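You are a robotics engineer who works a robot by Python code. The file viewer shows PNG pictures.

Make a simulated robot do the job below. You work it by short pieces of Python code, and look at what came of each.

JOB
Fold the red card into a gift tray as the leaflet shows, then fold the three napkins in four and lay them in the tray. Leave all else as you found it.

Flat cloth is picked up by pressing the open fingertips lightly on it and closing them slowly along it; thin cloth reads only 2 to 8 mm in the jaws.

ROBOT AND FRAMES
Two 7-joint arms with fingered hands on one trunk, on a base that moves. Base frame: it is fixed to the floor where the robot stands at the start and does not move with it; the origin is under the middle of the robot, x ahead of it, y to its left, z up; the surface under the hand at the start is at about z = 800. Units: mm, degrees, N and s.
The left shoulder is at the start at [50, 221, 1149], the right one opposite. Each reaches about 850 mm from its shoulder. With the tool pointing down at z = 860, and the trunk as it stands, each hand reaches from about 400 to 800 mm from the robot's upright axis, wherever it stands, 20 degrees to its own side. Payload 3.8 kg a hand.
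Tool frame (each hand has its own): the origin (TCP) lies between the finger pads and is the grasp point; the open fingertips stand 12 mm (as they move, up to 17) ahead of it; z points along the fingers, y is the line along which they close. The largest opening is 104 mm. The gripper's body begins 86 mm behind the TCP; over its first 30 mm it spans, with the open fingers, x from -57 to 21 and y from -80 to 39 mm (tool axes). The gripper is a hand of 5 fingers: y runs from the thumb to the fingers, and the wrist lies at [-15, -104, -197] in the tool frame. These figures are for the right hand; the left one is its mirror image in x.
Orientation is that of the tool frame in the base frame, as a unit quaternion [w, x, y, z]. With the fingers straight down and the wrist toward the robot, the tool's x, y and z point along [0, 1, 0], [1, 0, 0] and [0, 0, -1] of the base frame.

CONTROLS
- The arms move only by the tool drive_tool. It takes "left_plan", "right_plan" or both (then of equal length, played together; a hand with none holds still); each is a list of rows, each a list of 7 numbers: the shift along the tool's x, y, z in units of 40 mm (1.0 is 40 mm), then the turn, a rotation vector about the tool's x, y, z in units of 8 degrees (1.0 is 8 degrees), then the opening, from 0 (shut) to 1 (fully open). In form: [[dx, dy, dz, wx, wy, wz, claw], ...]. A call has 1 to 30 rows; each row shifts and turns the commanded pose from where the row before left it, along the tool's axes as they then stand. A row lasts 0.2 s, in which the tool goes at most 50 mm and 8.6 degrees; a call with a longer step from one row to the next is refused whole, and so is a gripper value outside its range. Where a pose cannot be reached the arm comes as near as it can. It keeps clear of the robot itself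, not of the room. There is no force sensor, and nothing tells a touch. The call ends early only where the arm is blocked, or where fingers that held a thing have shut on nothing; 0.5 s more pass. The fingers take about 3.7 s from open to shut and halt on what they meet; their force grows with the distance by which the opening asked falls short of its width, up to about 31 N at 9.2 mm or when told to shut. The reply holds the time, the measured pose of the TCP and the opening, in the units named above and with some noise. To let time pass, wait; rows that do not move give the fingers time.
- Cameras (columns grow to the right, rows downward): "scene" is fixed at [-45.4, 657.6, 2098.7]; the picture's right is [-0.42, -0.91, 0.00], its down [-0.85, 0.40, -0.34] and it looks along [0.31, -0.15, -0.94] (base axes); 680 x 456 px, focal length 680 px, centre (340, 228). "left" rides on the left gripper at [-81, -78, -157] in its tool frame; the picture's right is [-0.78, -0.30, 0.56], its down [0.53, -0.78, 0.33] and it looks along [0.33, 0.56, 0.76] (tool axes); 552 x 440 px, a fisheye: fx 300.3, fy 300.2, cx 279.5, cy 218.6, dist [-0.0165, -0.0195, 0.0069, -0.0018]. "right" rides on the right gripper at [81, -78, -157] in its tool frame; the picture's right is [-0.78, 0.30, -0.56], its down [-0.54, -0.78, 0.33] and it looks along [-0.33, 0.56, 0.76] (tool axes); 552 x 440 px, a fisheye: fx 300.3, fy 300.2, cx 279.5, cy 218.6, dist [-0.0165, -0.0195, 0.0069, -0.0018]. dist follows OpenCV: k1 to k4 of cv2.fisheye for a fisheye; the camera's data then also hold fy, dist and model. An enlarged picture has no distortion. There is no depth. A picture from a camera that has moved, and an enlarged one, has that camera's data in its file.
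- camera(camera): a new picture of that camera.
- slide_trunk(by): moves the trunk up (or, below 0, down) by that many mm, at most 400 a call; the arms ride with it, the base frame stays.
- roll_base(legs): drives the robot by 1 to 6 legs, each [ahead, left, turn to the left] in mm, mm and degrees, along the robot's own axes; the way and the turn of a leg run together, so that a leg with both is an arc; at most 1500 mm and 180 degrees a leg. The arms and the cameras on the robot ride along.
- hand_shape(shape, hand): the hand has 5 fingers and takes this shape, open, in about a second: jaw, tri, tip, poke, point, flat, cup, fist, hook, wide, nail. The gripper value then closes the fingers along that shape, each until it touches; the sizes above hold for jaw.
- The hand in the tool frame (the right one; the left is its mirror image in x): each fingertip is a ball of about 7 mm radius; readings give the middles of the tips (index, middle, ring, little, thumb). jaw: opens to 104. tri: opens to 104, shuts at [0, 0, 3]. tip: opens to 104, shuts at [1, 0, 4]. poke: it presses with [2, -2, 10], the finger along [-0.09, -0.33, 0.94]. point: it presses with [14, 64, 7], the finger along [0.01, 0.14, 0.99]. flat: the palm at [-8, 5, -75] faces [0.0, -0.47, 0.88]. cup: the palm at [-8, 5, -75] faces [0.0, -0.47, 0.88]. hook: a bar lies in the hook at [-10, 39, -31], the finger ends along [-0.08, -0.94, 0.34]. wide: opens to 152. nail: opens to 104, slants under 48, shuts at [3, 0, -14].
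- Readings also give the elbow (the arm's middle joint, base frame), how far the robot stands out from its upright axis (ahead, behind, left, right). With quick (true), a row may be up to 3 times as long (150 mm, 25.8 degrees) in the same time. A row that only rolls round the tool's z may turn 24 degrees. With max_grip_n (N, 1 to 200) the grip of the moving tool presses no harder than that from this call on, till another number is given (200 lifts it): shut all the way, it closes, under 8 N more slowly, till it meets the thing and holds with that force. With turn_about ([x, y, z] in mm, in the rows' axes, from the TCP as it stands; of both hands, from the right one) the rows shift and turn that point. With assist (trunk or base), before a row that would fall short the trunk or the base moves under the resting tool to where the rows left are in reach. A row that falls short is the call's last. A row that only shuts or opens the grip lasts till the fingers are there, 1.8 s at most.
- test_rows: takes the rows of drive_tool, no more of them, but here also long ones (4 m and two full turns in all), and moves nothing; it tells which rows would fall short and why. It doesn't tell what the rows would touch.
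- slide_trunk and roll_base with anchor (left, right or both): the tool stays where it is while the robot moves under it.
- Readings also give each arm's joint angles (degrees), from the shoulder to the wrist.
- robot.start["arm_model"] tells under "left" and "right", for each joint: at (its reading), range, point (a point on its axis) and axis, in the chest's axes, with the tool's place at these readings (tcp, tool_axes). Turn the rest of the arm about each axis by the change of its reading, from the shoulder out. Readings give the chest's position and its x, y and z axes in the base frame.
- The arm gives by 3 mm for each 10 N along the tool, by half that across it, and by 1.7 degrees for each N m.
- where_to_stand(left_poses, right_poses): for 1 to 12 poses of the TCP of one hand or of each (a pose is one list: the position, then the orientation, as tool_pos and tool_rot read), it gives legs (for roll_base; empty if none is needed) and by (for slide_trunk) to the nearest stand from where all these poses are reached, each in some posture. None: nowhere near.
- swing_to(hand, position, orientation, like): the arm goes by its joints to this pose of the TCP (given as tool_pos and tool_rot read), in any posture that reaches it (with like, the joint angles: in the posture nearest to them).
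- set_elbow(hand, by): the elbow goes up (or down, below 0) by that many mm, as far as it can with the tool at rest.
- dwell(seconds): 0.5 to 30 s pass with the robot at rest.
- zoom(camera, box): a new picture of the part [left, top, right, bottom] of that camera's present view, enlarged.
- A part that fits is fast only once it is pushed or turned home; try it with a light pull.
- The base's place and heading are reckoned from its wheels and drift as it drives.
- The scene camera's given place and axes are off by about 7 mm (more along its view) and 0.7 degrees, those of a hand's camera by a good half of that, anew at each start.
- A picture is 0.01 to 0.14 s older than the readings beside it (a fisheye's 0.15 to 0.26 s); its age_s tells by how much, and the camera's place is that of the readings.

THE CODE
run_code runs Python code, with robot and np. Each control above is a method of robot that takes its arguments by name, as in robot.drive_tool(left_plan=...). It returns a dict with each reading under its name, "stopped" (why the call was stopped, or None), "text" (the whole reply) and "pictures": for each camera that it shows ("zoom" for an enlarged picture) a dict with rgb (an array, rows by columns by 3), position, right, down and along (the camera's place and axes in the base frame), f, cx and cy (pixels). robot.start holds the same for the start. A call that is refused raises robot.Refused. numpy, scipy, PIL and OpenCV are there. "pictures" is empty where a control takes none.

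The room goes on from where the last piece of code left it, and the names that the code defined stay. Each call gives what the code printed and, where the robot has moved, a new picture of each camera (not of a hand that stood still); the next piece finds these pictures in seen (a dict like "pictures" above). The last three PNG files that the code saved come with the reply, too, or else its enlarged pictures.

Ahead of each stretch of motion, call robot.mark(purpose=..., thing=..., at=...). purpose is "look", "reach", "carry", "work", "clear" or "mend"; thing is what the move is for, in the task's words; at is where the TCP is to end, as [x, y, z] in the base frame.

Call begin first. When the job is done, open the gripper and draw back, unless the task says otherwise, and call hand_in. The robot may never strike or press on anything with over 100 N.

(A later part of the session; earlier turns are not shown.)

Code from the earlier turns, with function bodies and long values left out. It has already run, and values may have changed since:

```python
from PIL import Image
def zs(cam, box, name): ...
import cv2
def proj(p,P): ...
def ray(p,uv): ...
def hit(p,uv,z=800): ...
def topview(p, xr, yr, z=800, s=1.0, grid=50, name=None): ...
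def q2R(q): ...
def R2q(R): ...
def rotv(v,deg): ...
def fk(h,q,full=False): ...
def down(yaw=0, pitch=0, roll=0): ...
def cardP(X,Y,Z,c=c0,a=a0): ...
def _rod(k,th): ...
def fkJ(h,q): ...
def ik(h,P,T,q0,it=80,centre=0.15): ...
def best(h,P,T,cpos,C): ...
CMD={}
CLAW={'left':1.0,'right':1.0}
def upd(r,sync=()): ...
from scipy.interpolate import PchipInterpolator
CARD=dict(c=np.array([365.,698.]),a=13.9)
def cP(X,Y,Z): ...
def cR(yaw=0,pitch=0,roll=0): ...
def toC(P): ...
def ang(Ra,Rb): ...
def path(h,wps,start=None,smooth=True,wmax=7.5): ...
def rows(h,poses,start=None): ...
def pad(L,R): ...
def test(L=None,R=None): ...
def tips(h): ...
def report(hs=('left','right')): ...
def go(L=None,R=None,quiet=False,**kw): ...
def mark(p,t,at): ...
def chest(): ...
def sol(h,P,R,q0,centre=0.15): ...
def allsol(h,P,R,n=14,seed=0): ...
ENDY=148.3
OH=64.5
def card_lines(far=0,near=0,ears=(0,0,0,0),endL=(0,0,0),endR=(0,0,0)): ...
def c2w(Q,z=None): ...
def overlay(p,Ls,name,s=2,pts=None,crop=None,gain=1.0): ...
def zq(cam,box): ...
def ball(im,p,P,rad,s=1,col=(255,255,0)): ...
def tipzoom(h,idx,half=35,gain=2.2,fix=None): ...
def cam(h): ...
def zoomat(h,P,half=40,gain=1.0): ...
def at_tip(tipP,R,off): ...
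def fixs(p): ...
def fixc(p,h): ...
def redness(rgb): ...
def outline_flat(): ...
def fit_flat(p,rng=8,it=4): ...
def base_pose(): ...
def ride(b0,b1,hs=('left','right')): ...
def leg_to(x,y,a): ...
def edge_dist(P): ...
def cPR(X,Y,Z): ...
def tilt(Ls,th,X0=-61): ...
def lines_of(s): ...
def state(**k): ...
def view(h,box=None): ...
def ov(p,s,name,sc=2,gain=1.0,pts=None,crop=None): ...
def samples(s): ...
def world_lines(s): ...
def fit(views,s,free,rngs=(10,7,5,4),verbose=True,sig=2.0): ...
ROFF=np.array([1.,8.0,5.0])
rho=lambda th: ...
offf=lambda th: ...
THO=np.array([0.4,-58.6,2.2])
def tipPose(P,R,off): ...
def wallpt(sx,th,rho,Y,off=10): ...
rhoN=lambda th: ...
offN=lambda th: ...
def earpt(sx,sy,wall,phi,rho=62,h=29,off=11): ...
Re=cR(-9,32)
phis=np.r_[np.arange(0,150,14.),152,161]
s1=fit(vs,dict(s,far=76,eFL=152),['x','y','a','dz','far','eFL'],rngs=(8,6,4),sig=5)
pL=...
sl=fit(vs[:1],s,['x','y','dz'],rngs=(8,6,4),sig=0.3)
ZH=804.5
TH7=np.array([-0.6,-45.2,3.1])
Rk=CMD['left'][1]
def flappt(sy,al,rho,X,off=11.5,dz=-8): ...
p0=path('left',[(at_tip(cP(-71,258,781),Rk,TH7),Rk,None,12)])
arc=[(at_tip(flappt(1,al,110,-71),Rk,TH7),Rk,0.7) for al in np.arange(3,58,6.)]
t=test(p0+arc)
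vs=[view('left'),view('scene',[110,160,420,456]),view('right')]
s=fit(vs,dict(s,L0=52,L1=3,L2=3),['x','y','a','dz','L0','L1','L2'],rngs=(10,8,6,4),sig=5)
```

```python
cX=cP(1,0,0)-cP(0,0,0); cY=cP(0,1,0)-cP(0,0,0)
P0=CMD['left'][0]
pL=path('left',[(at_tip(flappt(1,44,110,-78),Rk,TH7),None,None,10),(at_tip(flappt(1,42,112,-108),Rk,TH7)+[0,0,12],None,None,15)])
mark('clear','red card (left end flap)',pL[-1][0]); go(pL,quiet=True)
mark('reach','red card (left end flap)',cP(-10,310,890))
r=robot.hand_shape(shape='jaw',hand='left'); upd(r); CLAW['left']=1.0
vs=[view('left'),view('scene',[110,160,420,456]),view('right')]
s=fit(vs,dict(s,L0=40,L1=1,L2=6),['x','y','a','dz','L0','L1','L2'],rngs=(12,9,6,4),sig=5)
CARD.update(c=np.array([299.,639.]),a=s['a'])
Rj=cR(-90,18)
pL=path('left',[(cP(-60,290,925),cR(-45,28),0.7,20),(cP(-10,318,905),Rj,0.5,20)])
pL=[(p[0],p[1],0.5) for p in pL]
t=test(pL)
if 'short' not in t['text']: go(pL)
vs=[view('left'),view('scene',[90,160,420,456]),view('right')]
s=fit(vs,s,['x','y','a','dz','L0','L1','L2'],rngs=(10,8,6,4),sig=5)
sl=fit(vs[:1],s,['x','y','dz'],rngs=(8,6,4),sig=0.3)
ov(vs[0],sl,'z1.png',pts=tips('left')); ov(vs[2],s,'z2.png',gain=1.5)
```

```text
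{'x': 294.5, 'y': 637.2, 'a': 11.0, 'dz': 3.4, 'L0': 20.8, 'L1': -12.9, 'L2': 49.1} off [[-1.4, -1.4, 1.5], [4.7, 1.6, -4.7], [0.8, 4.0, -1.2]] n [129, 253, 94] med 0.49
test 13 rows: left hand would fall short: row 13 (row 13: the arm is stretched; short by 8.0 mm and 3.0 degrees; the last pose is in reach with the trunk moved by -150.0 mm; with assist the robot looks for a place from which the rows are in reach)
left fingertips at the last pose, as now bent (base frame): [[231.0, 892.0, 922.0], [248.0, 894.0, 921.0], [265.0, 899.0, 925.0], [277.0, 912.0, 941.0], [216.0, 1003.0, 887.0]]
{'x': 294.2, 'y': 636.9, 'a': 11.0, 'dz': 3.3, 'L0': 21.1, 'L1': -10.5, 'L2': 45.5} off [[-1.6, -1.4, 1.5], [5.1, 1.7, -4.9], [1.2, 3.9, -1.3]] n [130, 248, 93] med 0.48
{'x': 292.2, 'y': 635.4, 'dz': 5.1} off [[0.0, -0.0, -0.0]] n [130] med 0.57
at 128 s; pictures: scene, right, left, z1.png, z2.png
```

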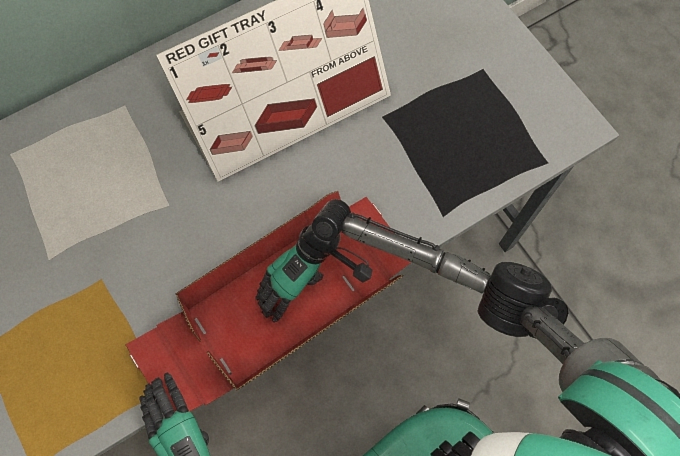

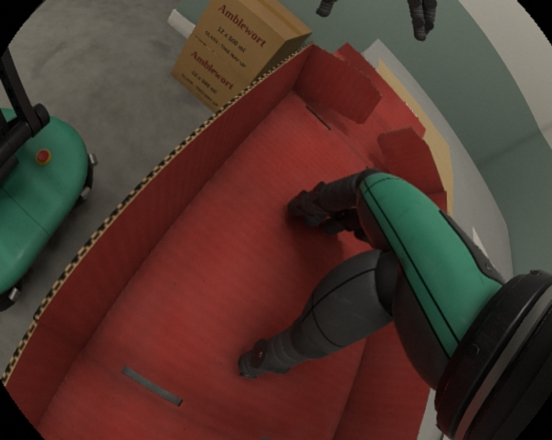

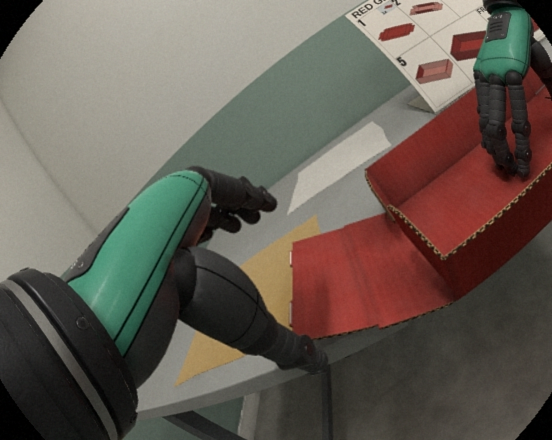

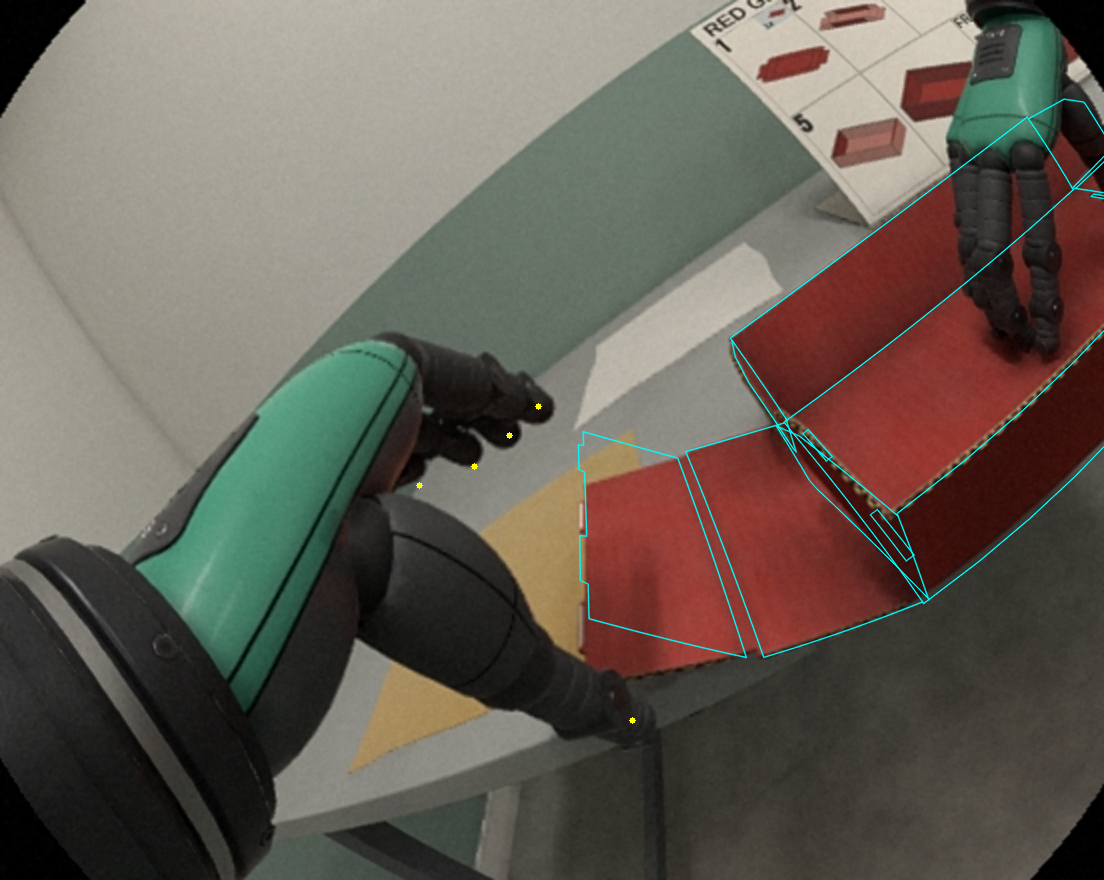

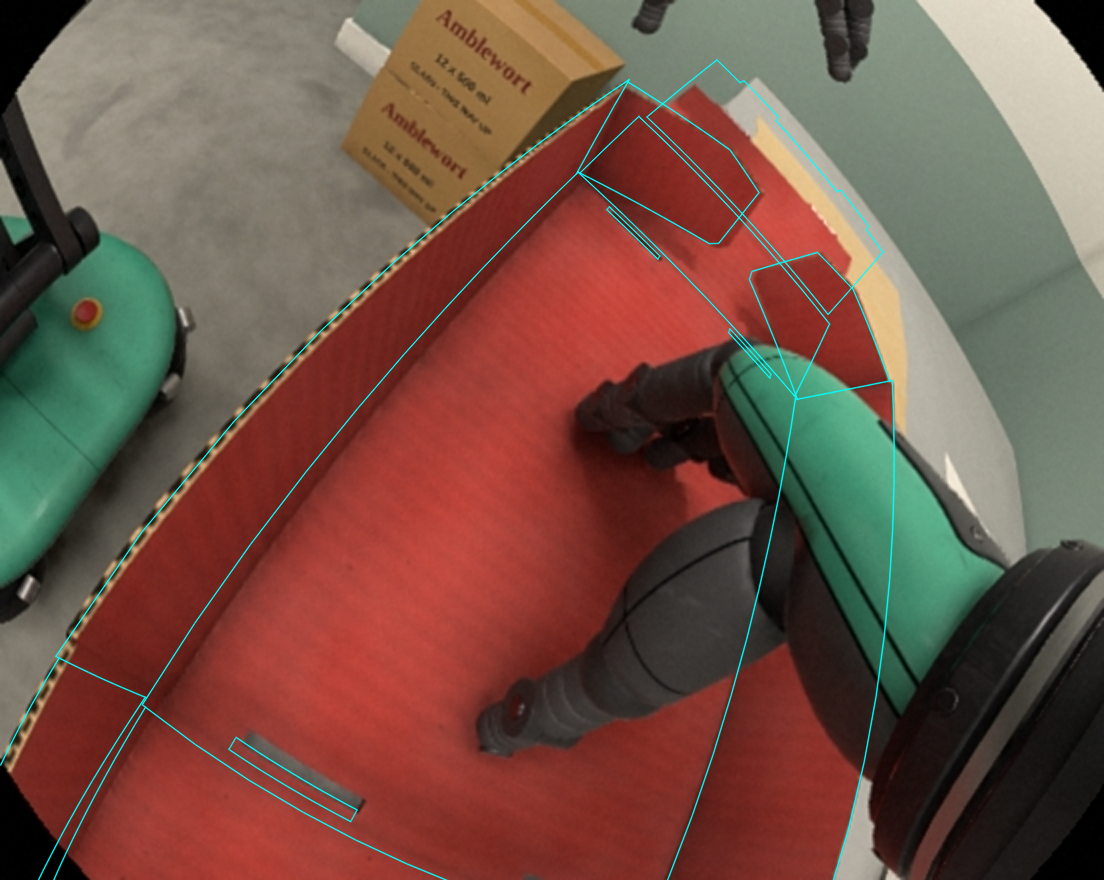

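```python
s=fit(vs,dict(s,L0=21,L1=1,L2=3),['x','y','a','dz','L0','L2'],rngs=(8,6,4),sig=5)
CARD.update(c=np.array([298.,638.5]),a=s['a'])
LI=np.array([-5.8,57.9,2.8])
Rj=cR(-64,34)
pL=path('left',[(at_tip(cP(-62,290,915),cR(-35,35),LI),cR(-35,35),1.0,22),(at_tip(cP(-48,296,860),Rj,LI),Rj,1.0,18),(at_tip(cP(-46,290,824),Rj,LI),Rj,1.0,12)])
LT=np.array([0.4,-59,2.2])
print(toC(np.array([p[0]+p[1]@LT for p in pL])).tolist(), [round(edge_dist(p[0]+p[1]@LT)) for p in pL])
mark('reach','red card (left end flap)',pL[-1][0])
t=test(pL)
if 'short' not in t['text']: go(pL)
vs=[view('left'),view('scene',[90,160,420,456]),view('right')]
s=fit(vs,s,['x','y','a','dz','L0','L2'],rngs=(10,8,6,4),sig=5)
sl=fit(vs[:1],s,['x','y','dz'],rngs=(8,6,4),sig=0.3)
ov(vs[0],sl,'z1.png',pts=tips('left')); ov(vs[2],s,'z2.png',gain=1.5)
```

```text
{'x': 295.3, 'y': 636.9, 'a': 11.0, 'dz': 3.0, 'L0': 20.4, 'L2': -1.4} off [[-1.0, -1.4, 1.2], [3.9, 2.0, -3.9], [0.2, 3.8, -1.0]] n [153, 255, 129] med 0.45
[[-135.9, 268.3, 865.2], [-140.5, 293.6, 862.7], [-141.9, 316.0, 858.8], [-140.7, 335.0, 854.0], [-137.2, 350.2, 848.4], [-127.4, 363.3, 838.9], [-111.9, 374.0, 824.2], [-96.0, 381.8, 808.4], [-85.1, 386.1, 795.1], [-83.8, 385.8, 784.7], [-83.0, 385.0, 775.1], [-82.7, 383.3, 766.5], [-83.1, 380.1, 759.1]] [-85, -90, -93, -93, -90, -81, -66, -50, -40, -38, -37, -37, -37]
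test 13 rows: every row is in reach
left fingertips at the last pose, as now bent (base frame): [[196.0, 914.0, 826.0], [210.0, 923.0, 825.0], [222.0, 935.0, 829.0], [225.0, 954.0, 841.0], [142.0, 995.0, 761.0]]
t 131.7
left pos [170.6 956.8 795.8] card [-64.5 336.7 795.8] meas-cmd [-1.9 -0.8  1.9] rot err 0.3 grip 96.9 jaw
   tips(tool) [[-6.0, 58.1, 2.6], [10.6, 59.4, 3.8], [27.2, 58.7, 0.1], [41.6, 53.8, -18.6], [0.1, -58.9, 1.8]]
   tips(card) [[-48.4, 289.4, 826.1], [-32.7, 295.1, 825.9], [-18.9, 304.7, 828.7], [-12.4, 324.0, 841.5], [-85.2, 379.9, 761.4]]
   q [41.5, 41.0, -36.6, 30.3, -47.6, 81.9, 65.8] elbow [-153.0, 927.8, 1054.1]
{'x': 295.2, 'y': 640.6, 'a': 11.1, 'dz': 1.0, 'L0': 25.8, 'L2': -13.2} off [[-0.8, -0.2, -0.0], [3.2, -0.6, -1.4], [-0.0, 1.2, 1.4]] n [202, 280, 125] med 0.55
{'x': 294.0, 'y': 640.6, 'dz': 1.1} off [[0.0, -0.0, -0.0]] n [201] med 0.67
at 132 s; pictures: scene, left, z1.png, z2.png
```

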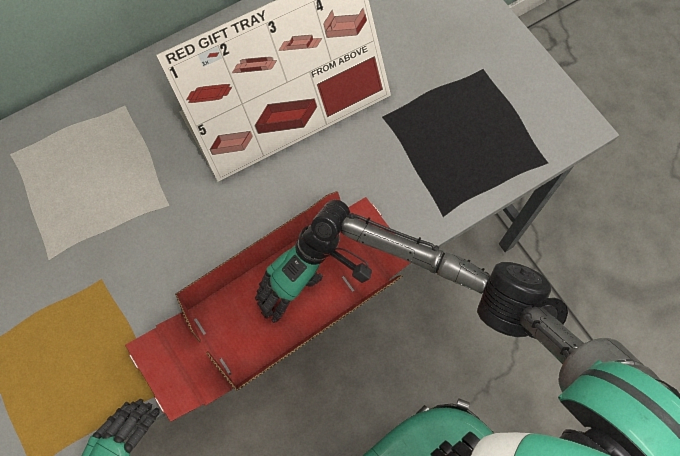

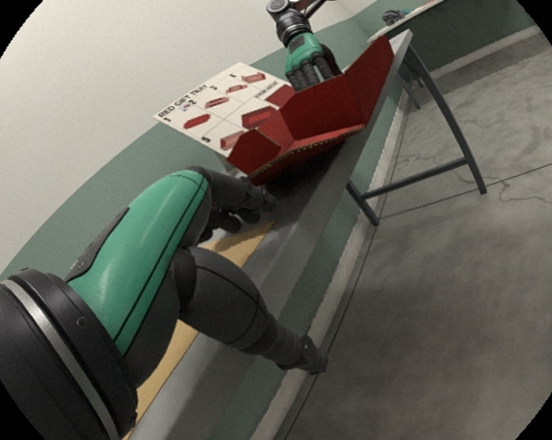

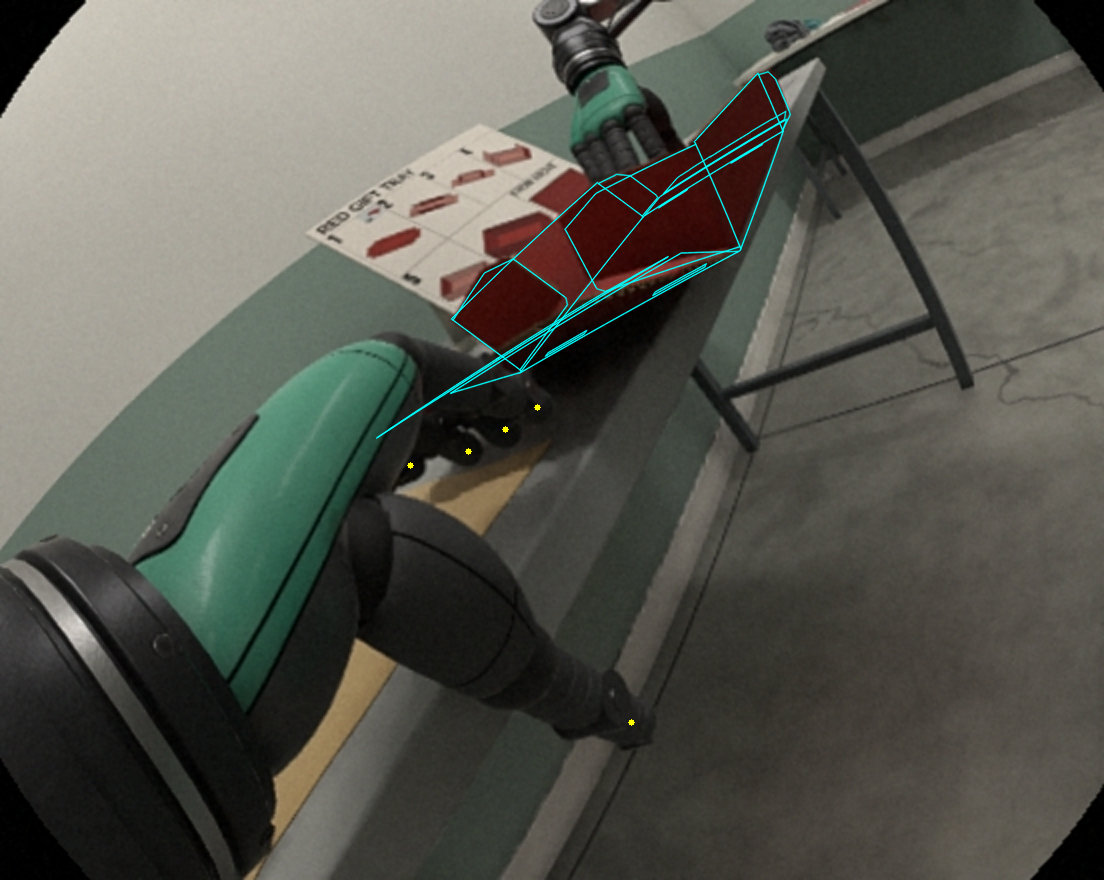

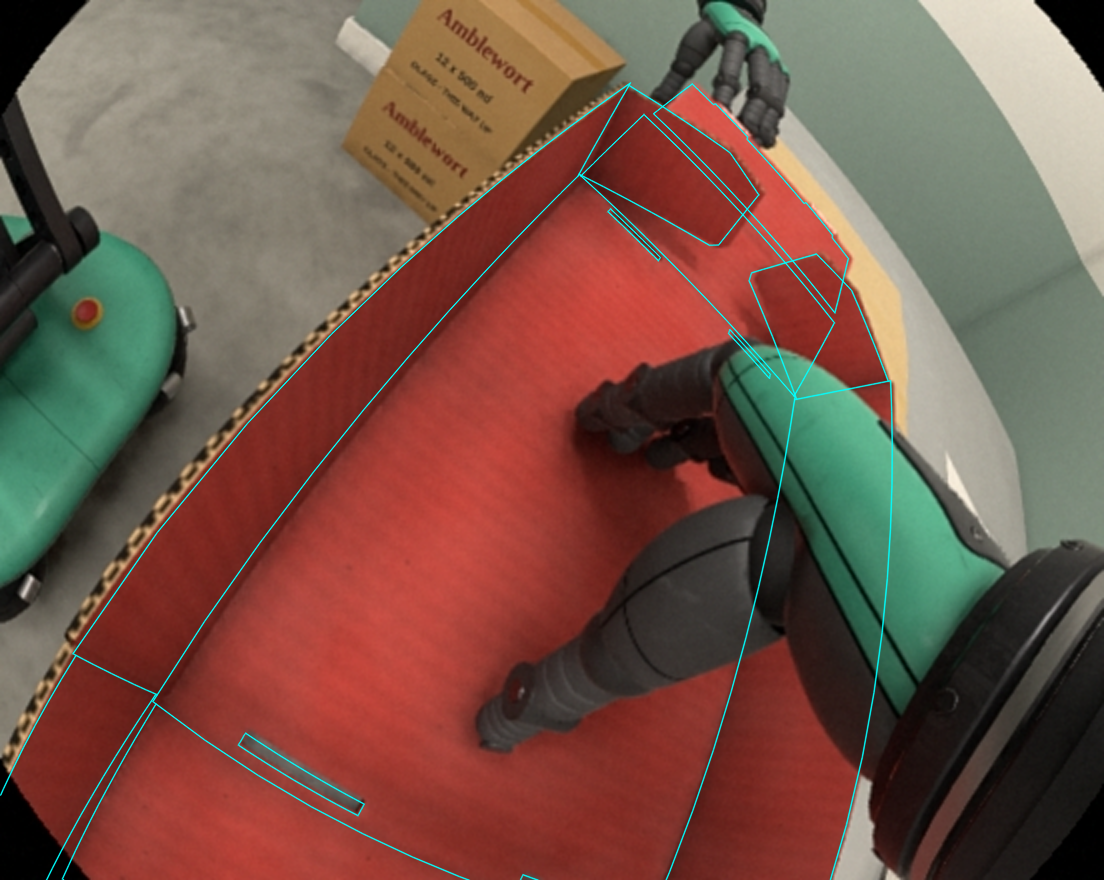

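```python
CARD.update(c=np.array([294.5,640.5]),a=11.1); ZF=801.
def chain(al,be,l,off):
    r=np.radians; g=r(al+be)
    h2=np.array([ENDY+OH*np.cos(r(al))+6.5*np.cos(r(al+be/2)),ZF-1.5+OH*np.sin(r(al))+6.5*np.sin(r(al+be/2))])
    return h2+l*np.array([np.cos(g),np.sin(g)])+off*np.array([np.sin(g),-np.cos(g)])
def idx_tool(h,claw): return np.array([-5.8 if h=='left' else 5.8,claw*52+6.3,3.2])
def thb_tool(h,claw): return np.array([0.3,-(claw*52+7.6),2.4])
def endpose(h,X,YZ,yaw,pitch,claw):
    sy=1 if h=='left' else -1; R=cR(-sy*yaw,pitch); P=cP(X,sy*YZ[0],YZ[1])
    return (at_tip(P,R,idx_tool(h,claw)),R,claw)
def seq(h,keys,n):
    K=np.array(keys,float); t=np.linspace(0,len(K)-1,n+1)[1:]; V=PchipInterpolator(np.arange(len(K)),K)(t)
    return [endpose(h,v[0],v[1:3],v[3],v[4],v[5]) for v in V]
X0=-44
k0=[X0,*(chain(21,0,63.3,0)+[-8,-22]),64,34,1]
keys=[k0,[X0,*(chain(31,3,63.3,0)+[-10,-22]),67,34,1],[X0,*chain(41,7,40,10),72,34,1],[X0,*chain(51,12,40,10),78,33,0.92],[X0,*chain(60,20,39,10),84,32,0.77],[X0,*chain(68,30,38,10),88,32,0.65]]
p0=path('left',[(endpose('left',k0[0],k0[1:3],64,34,1)[0],cR(-64,34),1.0,9)])
pL=p0+seq('left',keys,13)
print(np.round(np.array(keys),1).tolist())
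print([round(edge_dist(p[0]+p[1]@LT)) for p in pL],[round((p[0]+p[1]@LT)[2]) for p in pL])
mark('work','red card (left end wall)',pL[-1][0])
t=test(pL)
if 'short' not in t['text']: go(pL)
vs=[view('left'),view('scene',[90,160,420,456]),view('right')]
s=fit(vs,dict(s,L0=66,L1=16,L2=16),['x','y','a','dz','L0','L1','L2'],rngs=(10,8,6,4),sig=5)
ov(vs[0],s,'z1.png',pts=tips('left')); ov(vs[2],s,'z2.png',gain=1.5)
```

```text
[[-44.0, 265.7, 825.6, 64.0, 34.0, 1.0], [-44.0, 251.5, 849.6, 67.0, 34.0, 1.0], [-44.0, 235.8, 869.4, 72.0, 34.0, 1.0], [-44.0, 219.5, 886.2, 78.0, 33.0, 0.9], [-44.0, 199.4, 898.1, 84.0, 32.0, 0.8], [-44.0, 177.9, 904.8, 88.0, 32.0, 0.6]]
[-38, -38, -38, -37, -34, -32, -29, -25, -21, -16, -12, -7, -3, 1, 4, 7] [760, 760, 761, 771, 780, 788, 796, 803, 811, 819, 827, 834, 841, 846, 850, 853]
test 16 rows: every row is in reach
left fingertips at the last pose, as now bent (base frame): [[218.0, 791.0, 916.0], [235.0, 794.0, 916.0], [251.0, 799.0, 919.0], [262.0, 816.0, 932.0], [202.0, 890.0, 855.0]]
t 135.8
left pos [212.6 842.1 887.5] card [-41.6 213.6 887.5] meas-cmd [-2.  -0.6  1.3] rot err 0.2 grip 67.5 jaw
   tips(tool) [[-6.0, 41.0, 3.4], [9.7, 42.5, 3.7], [28.3, 41.6, 0.2], [43.3, 43.0, -12.8], [-0.5, -41.7, 2.6]]
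   tips(card) [[-46.4, 176.9, 906.4], [-30.7, 175.9, 906.9], [-12.2, 179.1, 909.4], [2.6, 185.3, 921.2], [-43.1, 247.5, 863.2]]
   q [52.1, 38.0, -45.0, 46.8, -54.8, 88.7, 78.8] elbow [-115.9, 923.2, 1077.0]
{'x': 294.5, 'y': 646.0, 'a': 10.9, 'dz': 3.5, 'L0': 72.4, 'L1': 21.0, 'L2': 1.0} off [[-1.2, 2.5, 1.3], [4.1, -5.6, -4.1], [0.5, -4.2, -1.0]] n [108, 311, 131] med 0.44
at 136 s; pictures: scene, right, left, z1.png, z2.png
```

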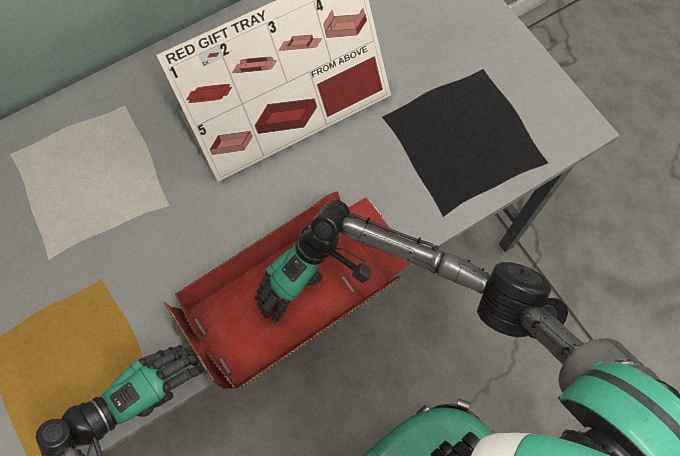

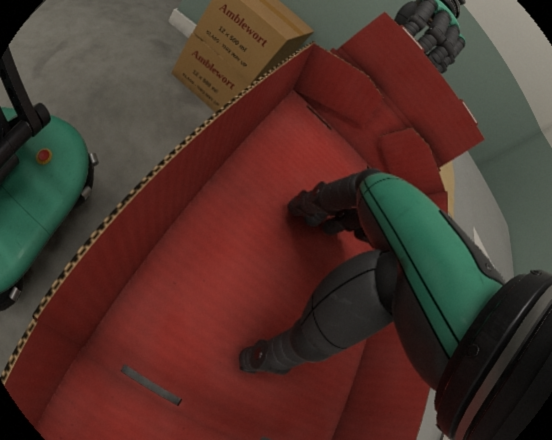

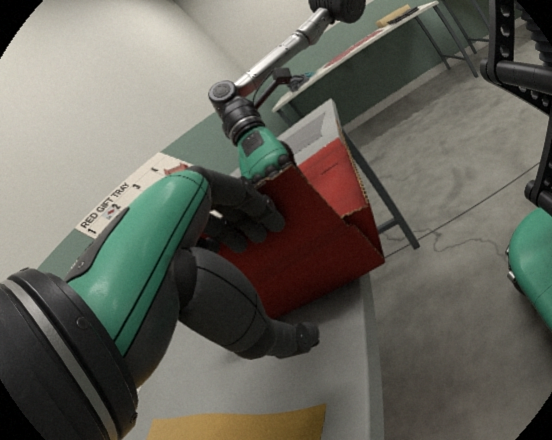

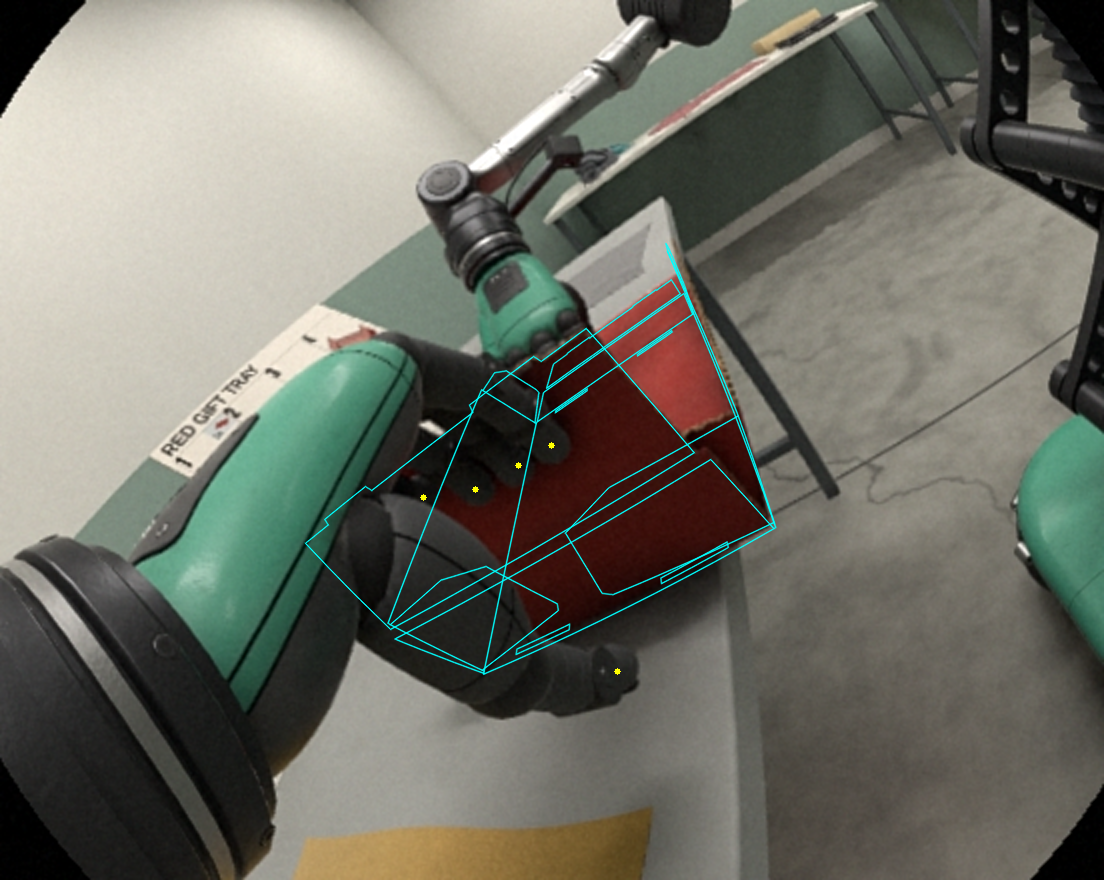

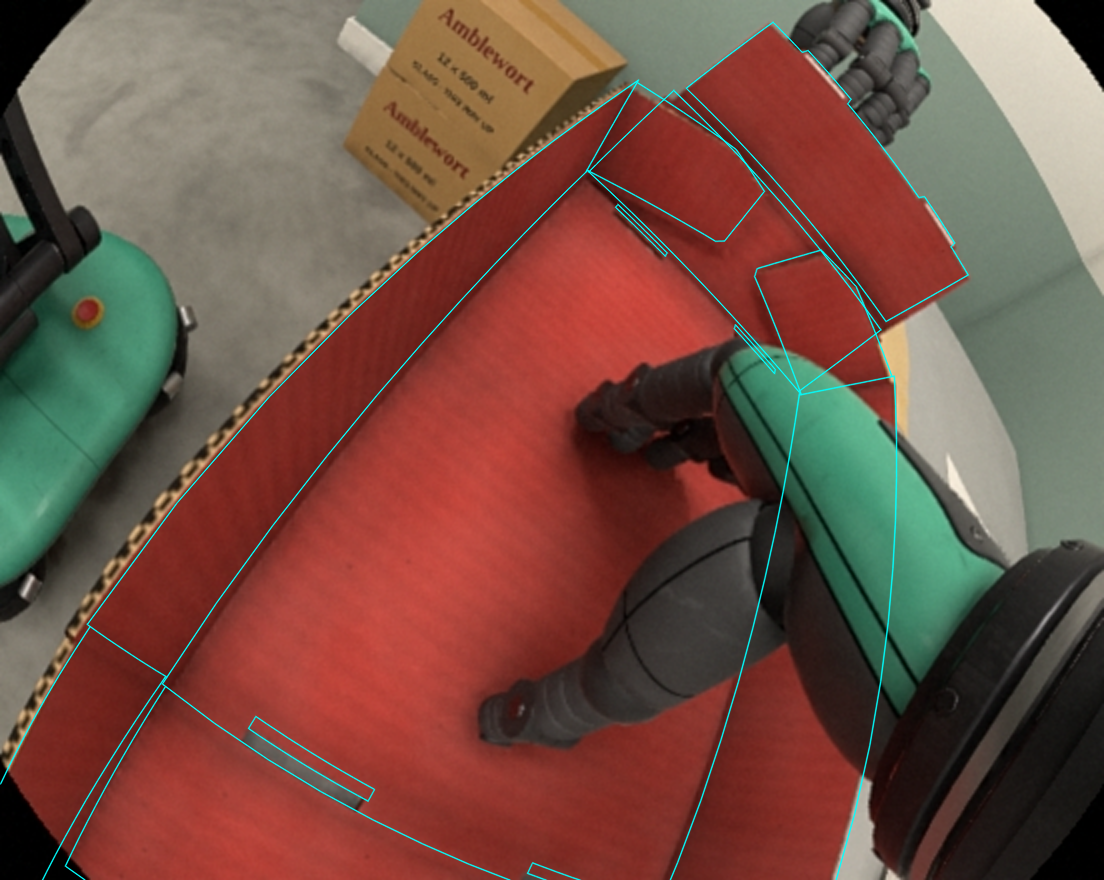

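```python
_lines_of=lines_of
def lines_of(s):
    q=dict(s)
    for e in 'LR':
        if e+'b' in s: q[e+'1']=q[e+'2']=s[e+'b']/2
    return _lines_of(q)
s['Lb']=22
sr=fit(vs[2:],dict(s,y=641),['x','y','dz','L0','Lb','near','eNL','eFL'],rngs=(8,6,4),sig=0.3)
ss=fit(vs[1:2],dict(s,x=299,y=640,dz=0),['x','y','a','L0','Lb'],rngs=(8,6,4),sig=0.3)
sl=fit(vs[:1],dict(s),['x','y','dz','L0','Lb'],rngs=(8,6,4),sig=0.3)
ov(vs[0],sl,'z1.png',pts=tips('left')); ov(vs[2],sr,'z2.png',gain=1.5,pts=tips('left'))
z=zoomat('right',cP(0,150,850)+ROFF,half=90,gain=1.7); Image.fromarray(z['rgb']).save('z3.png')
```

```text
{'x': 295.0, 'y': 641.9, 'dz': 1.9, 'L0': 77.6, 'Lb': 14.2, 'near': 76.4, 'eNL': 104.1, 'eFL': 76.6} off [[-0.0, -0.0, -0.0]] n [127] med 0.2
{'x': 298.4, 'y': 640.2, 'a': 11.0, 'L0': 72.8, 'Lb': 21.9} off [[-0.0, -0.0, -0.1]] n [314] med 0.46
{'x': 292.4, 'y': 650.4, 'dz': 6.1, 'L0': 88.6, 'Lb': -17.3} off [[0.0, -0.0, 0.0]] n [105] med 0.54
at 138 s; pictures: z1.png, z2.png, z3.png
```

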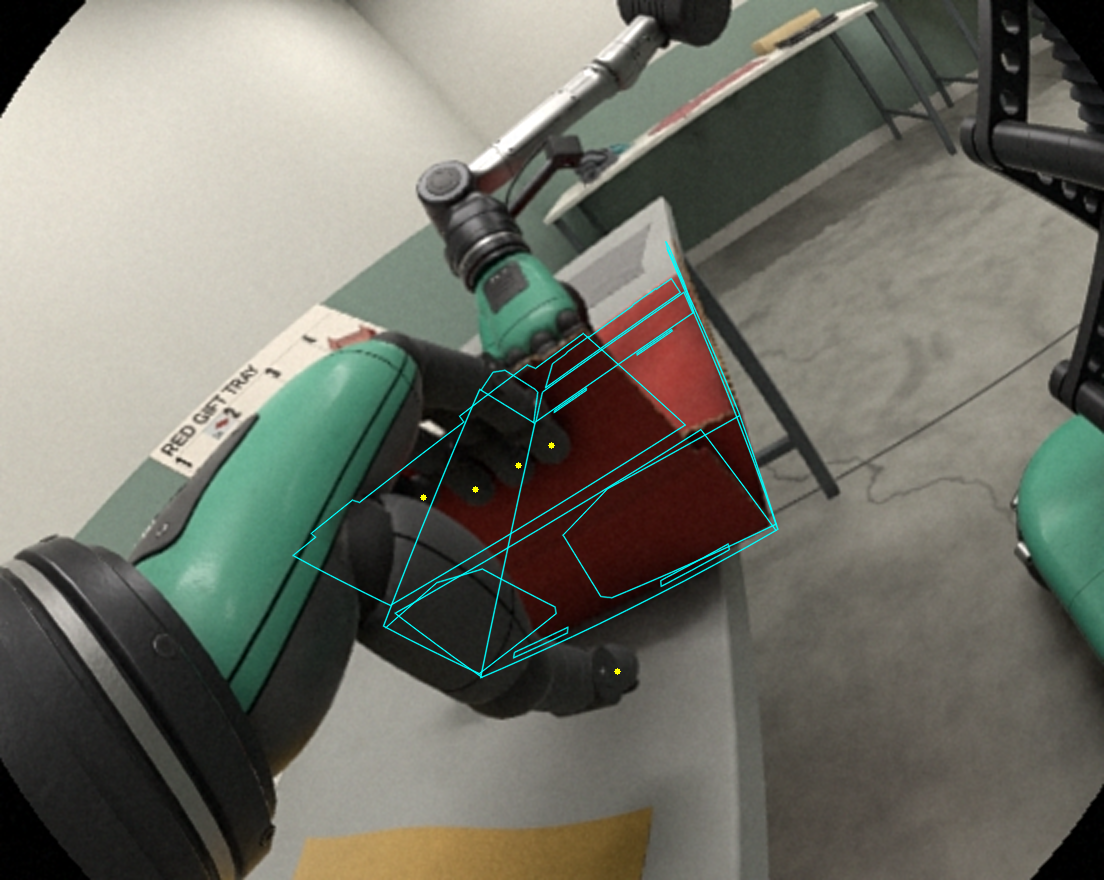

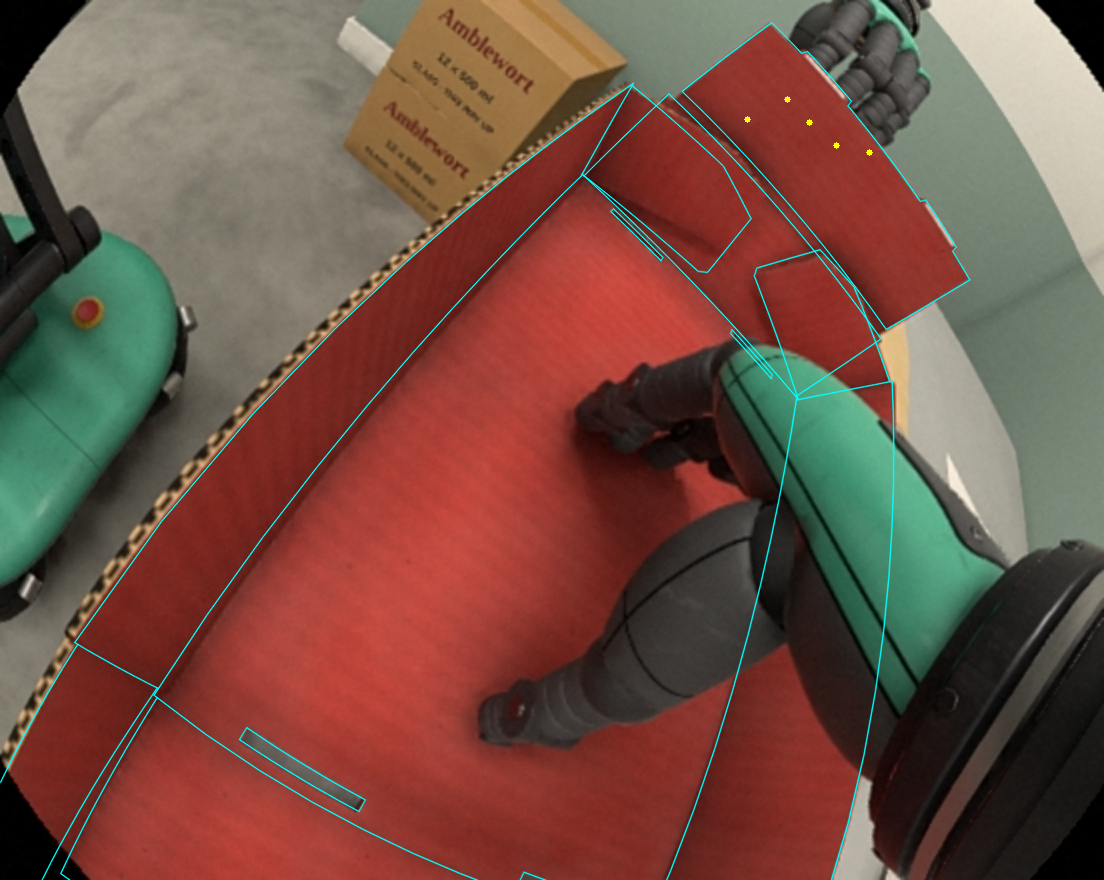

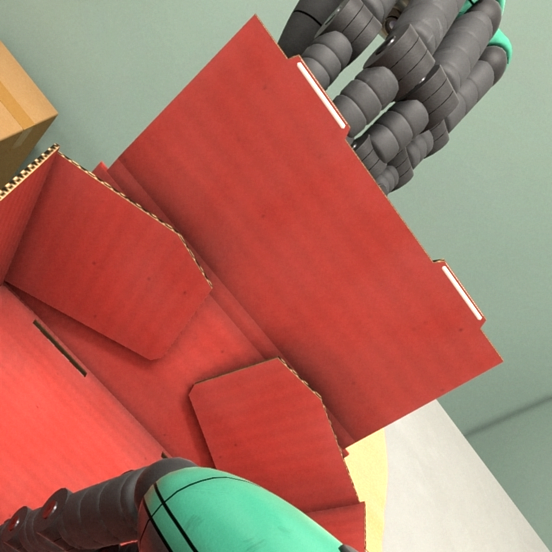

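```python
CARD.update(c=np.array([294.,644.5]),a=11.0); ZF=803.5
cur=toC(CMD['left'][0]+CMD['left'][1]@idx_tool('left',CLAW['left'])); print(cur); X0=cur[0]
keys=[[X0,cur[1],cur[2],88,32,CLAW['left']],[X0,*chain(81,36,36,10.5),89,32,0.55],[X0,*chain(87,53,35,11),90,32,0.46],[X0,*chain(90,72,34,11),90,32,0.43],[X0,*chain(90,92,34,11),90,32,0.43]]
pL=seq('left',keys,12)
print(np.round(np.array(keys),1).tolist()); print(toC(np.array([p[0]+p[1]@thb_tool('left',p[2]) for p in pL])).tolist())
mark('work','red card (left inner wall)',pL[-1][0])
t=test(pL)
if 'short' not in t['text']: r=go(pL,max_grip_n=25)
vs=[view('left'),view('scene',[90,160,420,456]),view('right')]
s=fit(vs,dict(s,y=642,L0=88,Lb=92,eNL=90,eFL=90),['x','y','a','dz','L0','Lb','far','near'],rngs=(8,6,4),sig=5)
ov(vs[0],s,'z1.png',pts=tips('left'))
z=zoomat('right',cP(0,130,850)+ROFF,half=90,gain=1.7); Image.fromarray(z['rgb']).save('z3.png')
```

```text
[-44.6 173.8 904.8]
[[-44.6, 173.8, 904.8, 88.0, 32.0, 0.7], [-44.6, 150.4, 909.0, 89.0, 32.0, 0.6], [-44.6, 129.3, 903.3, 90.0, 32.0, 0.5], [-44.6, 115.5, 892.7, 90.0, 32.0, 0.4], [-44.6, 109.3, 880.8, 90.0, 32.0, 0.4]]
[[-40.4, 232.4, 866.6], [-40.0, 221.6, 869.8], [-39.6, 211.2, 872.0], [-39.1, 200.7, 872.9], [-38.7, 190.5, 872.6], [-38.5, 182.1, 871.3], [-38.5, 175.4, 869.0], [-38.5, 169.7, 865.9], [-38.5, 165.7, 862.3], [-38.5, 163.0, 858.5], [-38.5, 160.8, 854.6], [-38.5, 159.4, 850.4]]
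test 12 rows: every row is in reach
left fingertips at the last pose, as now bent (base frame): [[229.0, 732.0, 888.0], [246.0, 735.0, 888.0], [262.0, 740.0, 891.0], [276.0, 748.0, 904.0], [222.0, 803.0, 845.0]]
t 140.8
left pos [227.7 769.2 872.1] card [-41.3 135.1 872.1] meas-cmd [-2.4 -0.7  3.8] rot err 0.2 grip 46.5 jaw
   tips(tool) [[-6.8, 31.2, 4.1], [10.7, 30.0, 2.7], [27.1, 30.6, 1.0], [43.3, 31.9, -12.1], [-1.1, -30.7, 2.7]]
   tips(card) [[-48.1, 106.5, 885.3], [-30.6, 108.2, 885.8], [-14.2, 108.6, 887.5], [2.0, 114.4, 899.3], [-42.3, 159.6, 853.5]]
   q [50.2, 33.6, -47.3, 52.6, -56.3, 81.9, 81.8] elbow [-107.9, 905.0, 1060.9]
{'x': 289.6, 'y': 644.2, 'a': 10.9, 'dz': 3.4, 'L0': 93.4, 'Lb': 90.0, 'far': 66.0, 'near': 80.0} off [[-1.0, 2.0, 0.9], [3.5, -5.0, -3.3], [0.5, -3.1, -0.2]] n [146, 262, 91] med 0.46
at 143 s; pictures: scene, left, z1.png, z3.png
```

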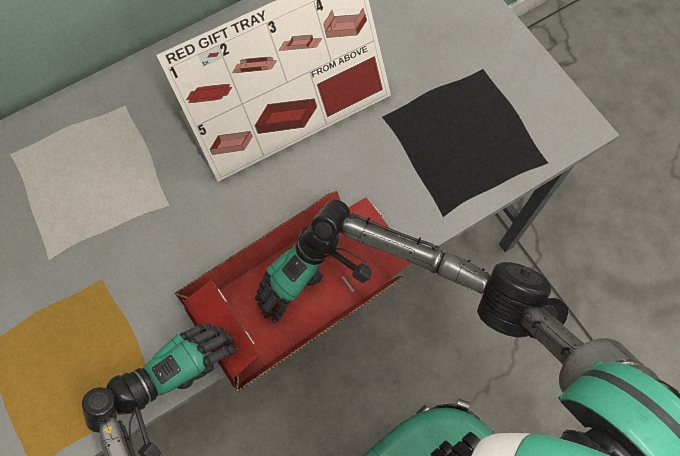

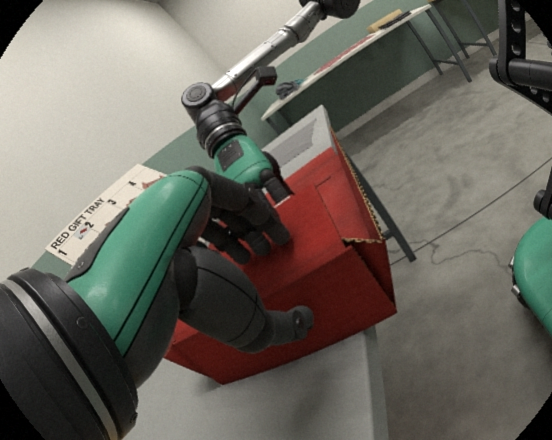

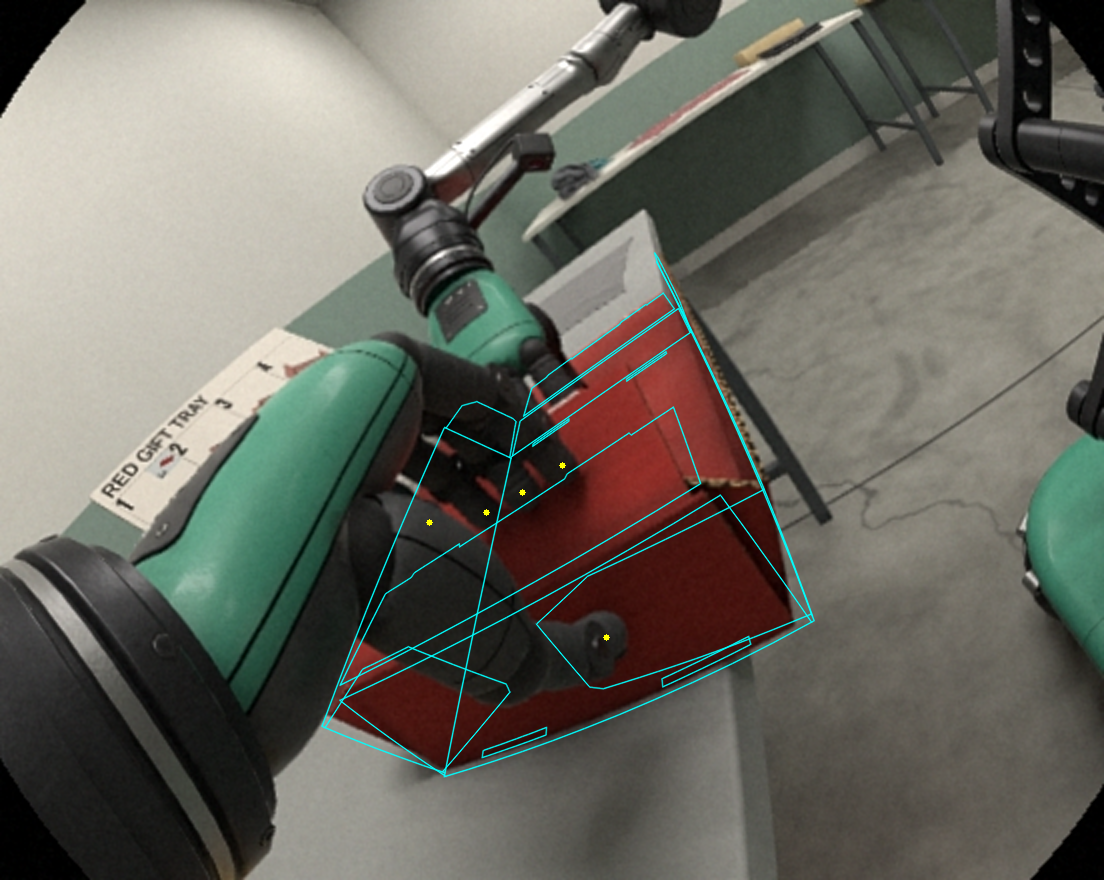

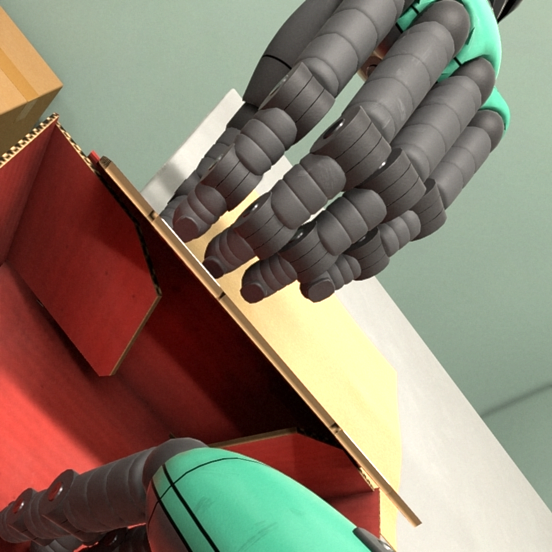

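```python
print(CMD['left'][0], CLAW, toC(CMD['left'][0]))
tips('left')
v1=view('left'); v2=view('right'); v3=view('scene',[90,160,420,456])
Image.fromarray(cv2.resize(v1['rgb'],None,fx=2,fy=2,interpolation=cv2.INTER_CUBIC)).save('a1.png')
z=zoomat('right',cP(0,120,850),70,1.2); Image.fromarray(z['rgb']).save('a2.png')
z=zoomat('scene',cP(0,110,850),55,1.2); Image.fromarray(z['rgb']).save('a3.png')
print(toC(v1['position']),toC(v2['position']),toC(v3['position']))
```

```text
[230.10367635 769.87337754 868.34826341] {'left': np.float64(0.43), 'right': 1.0} [-38.8 135.3 868.3]
[-122.1  283.7  965.5] [ -87.5 -138.4  965. ] [-327.7   70.6 2096.2]
at 146 s; pictures: a1.png, a2.png, a3.png
```

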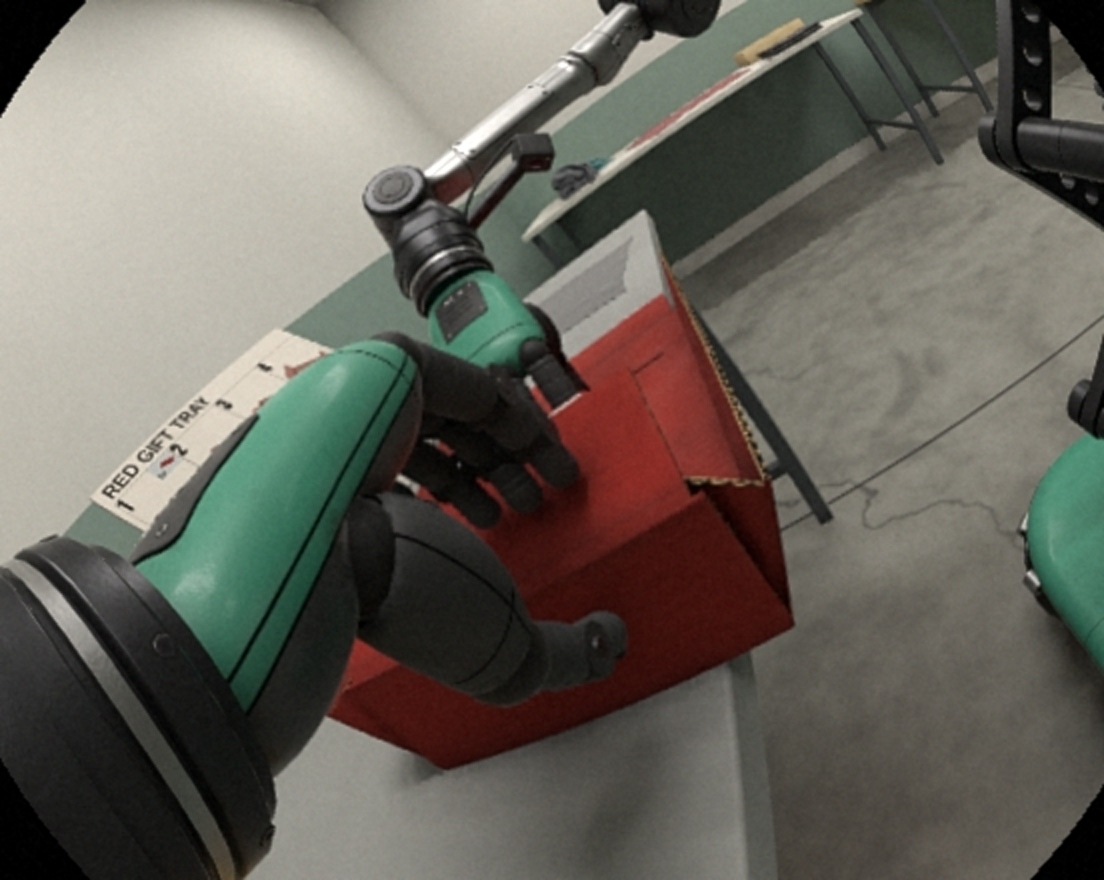

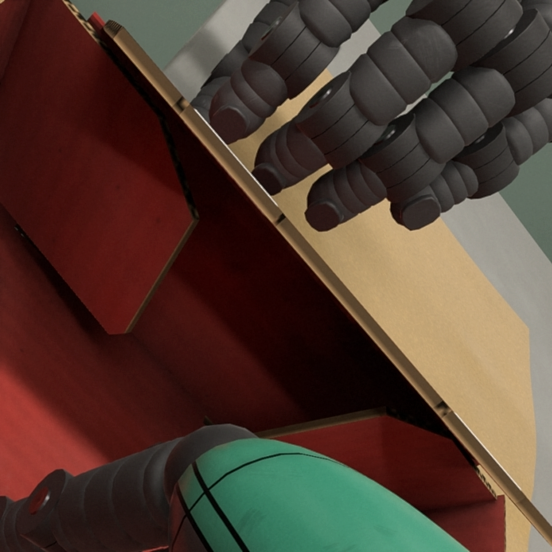

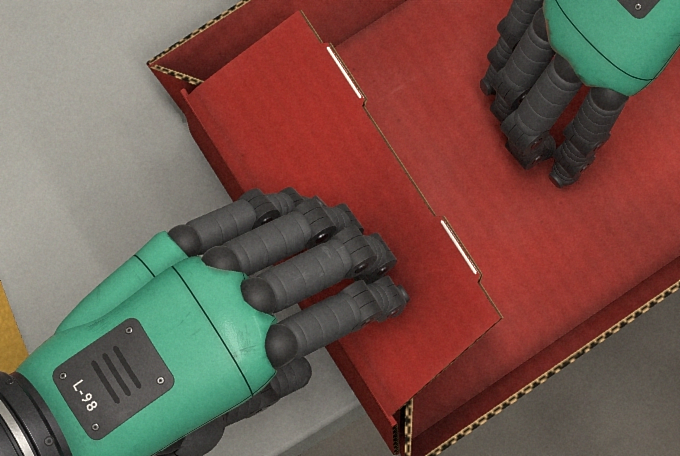

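```python
print(tips('left'))
zr=zoomat('right',cP(0,120,840),120,1.5)
zr['position']=np.array(zr['position'])-ROFF; zr['name']='right'
Image.fromarray(cv2.resize(zr['rgb'],None,fx=2,fy=2,interpolation=cv2.INTER_CUBIC)).save('a2.png')
```

```text
[[226.41749038 739.84687904 885.26204616]
 [243.27190474 744.8759391  885.79802336]
 [259.3036515  748.35899643 887.54771122]
 [274.11041319 757.1902276  899.31670285]
 [221.98430899 793.08877455 853.45469692]]
at 146 s; pictures: a2.png
```

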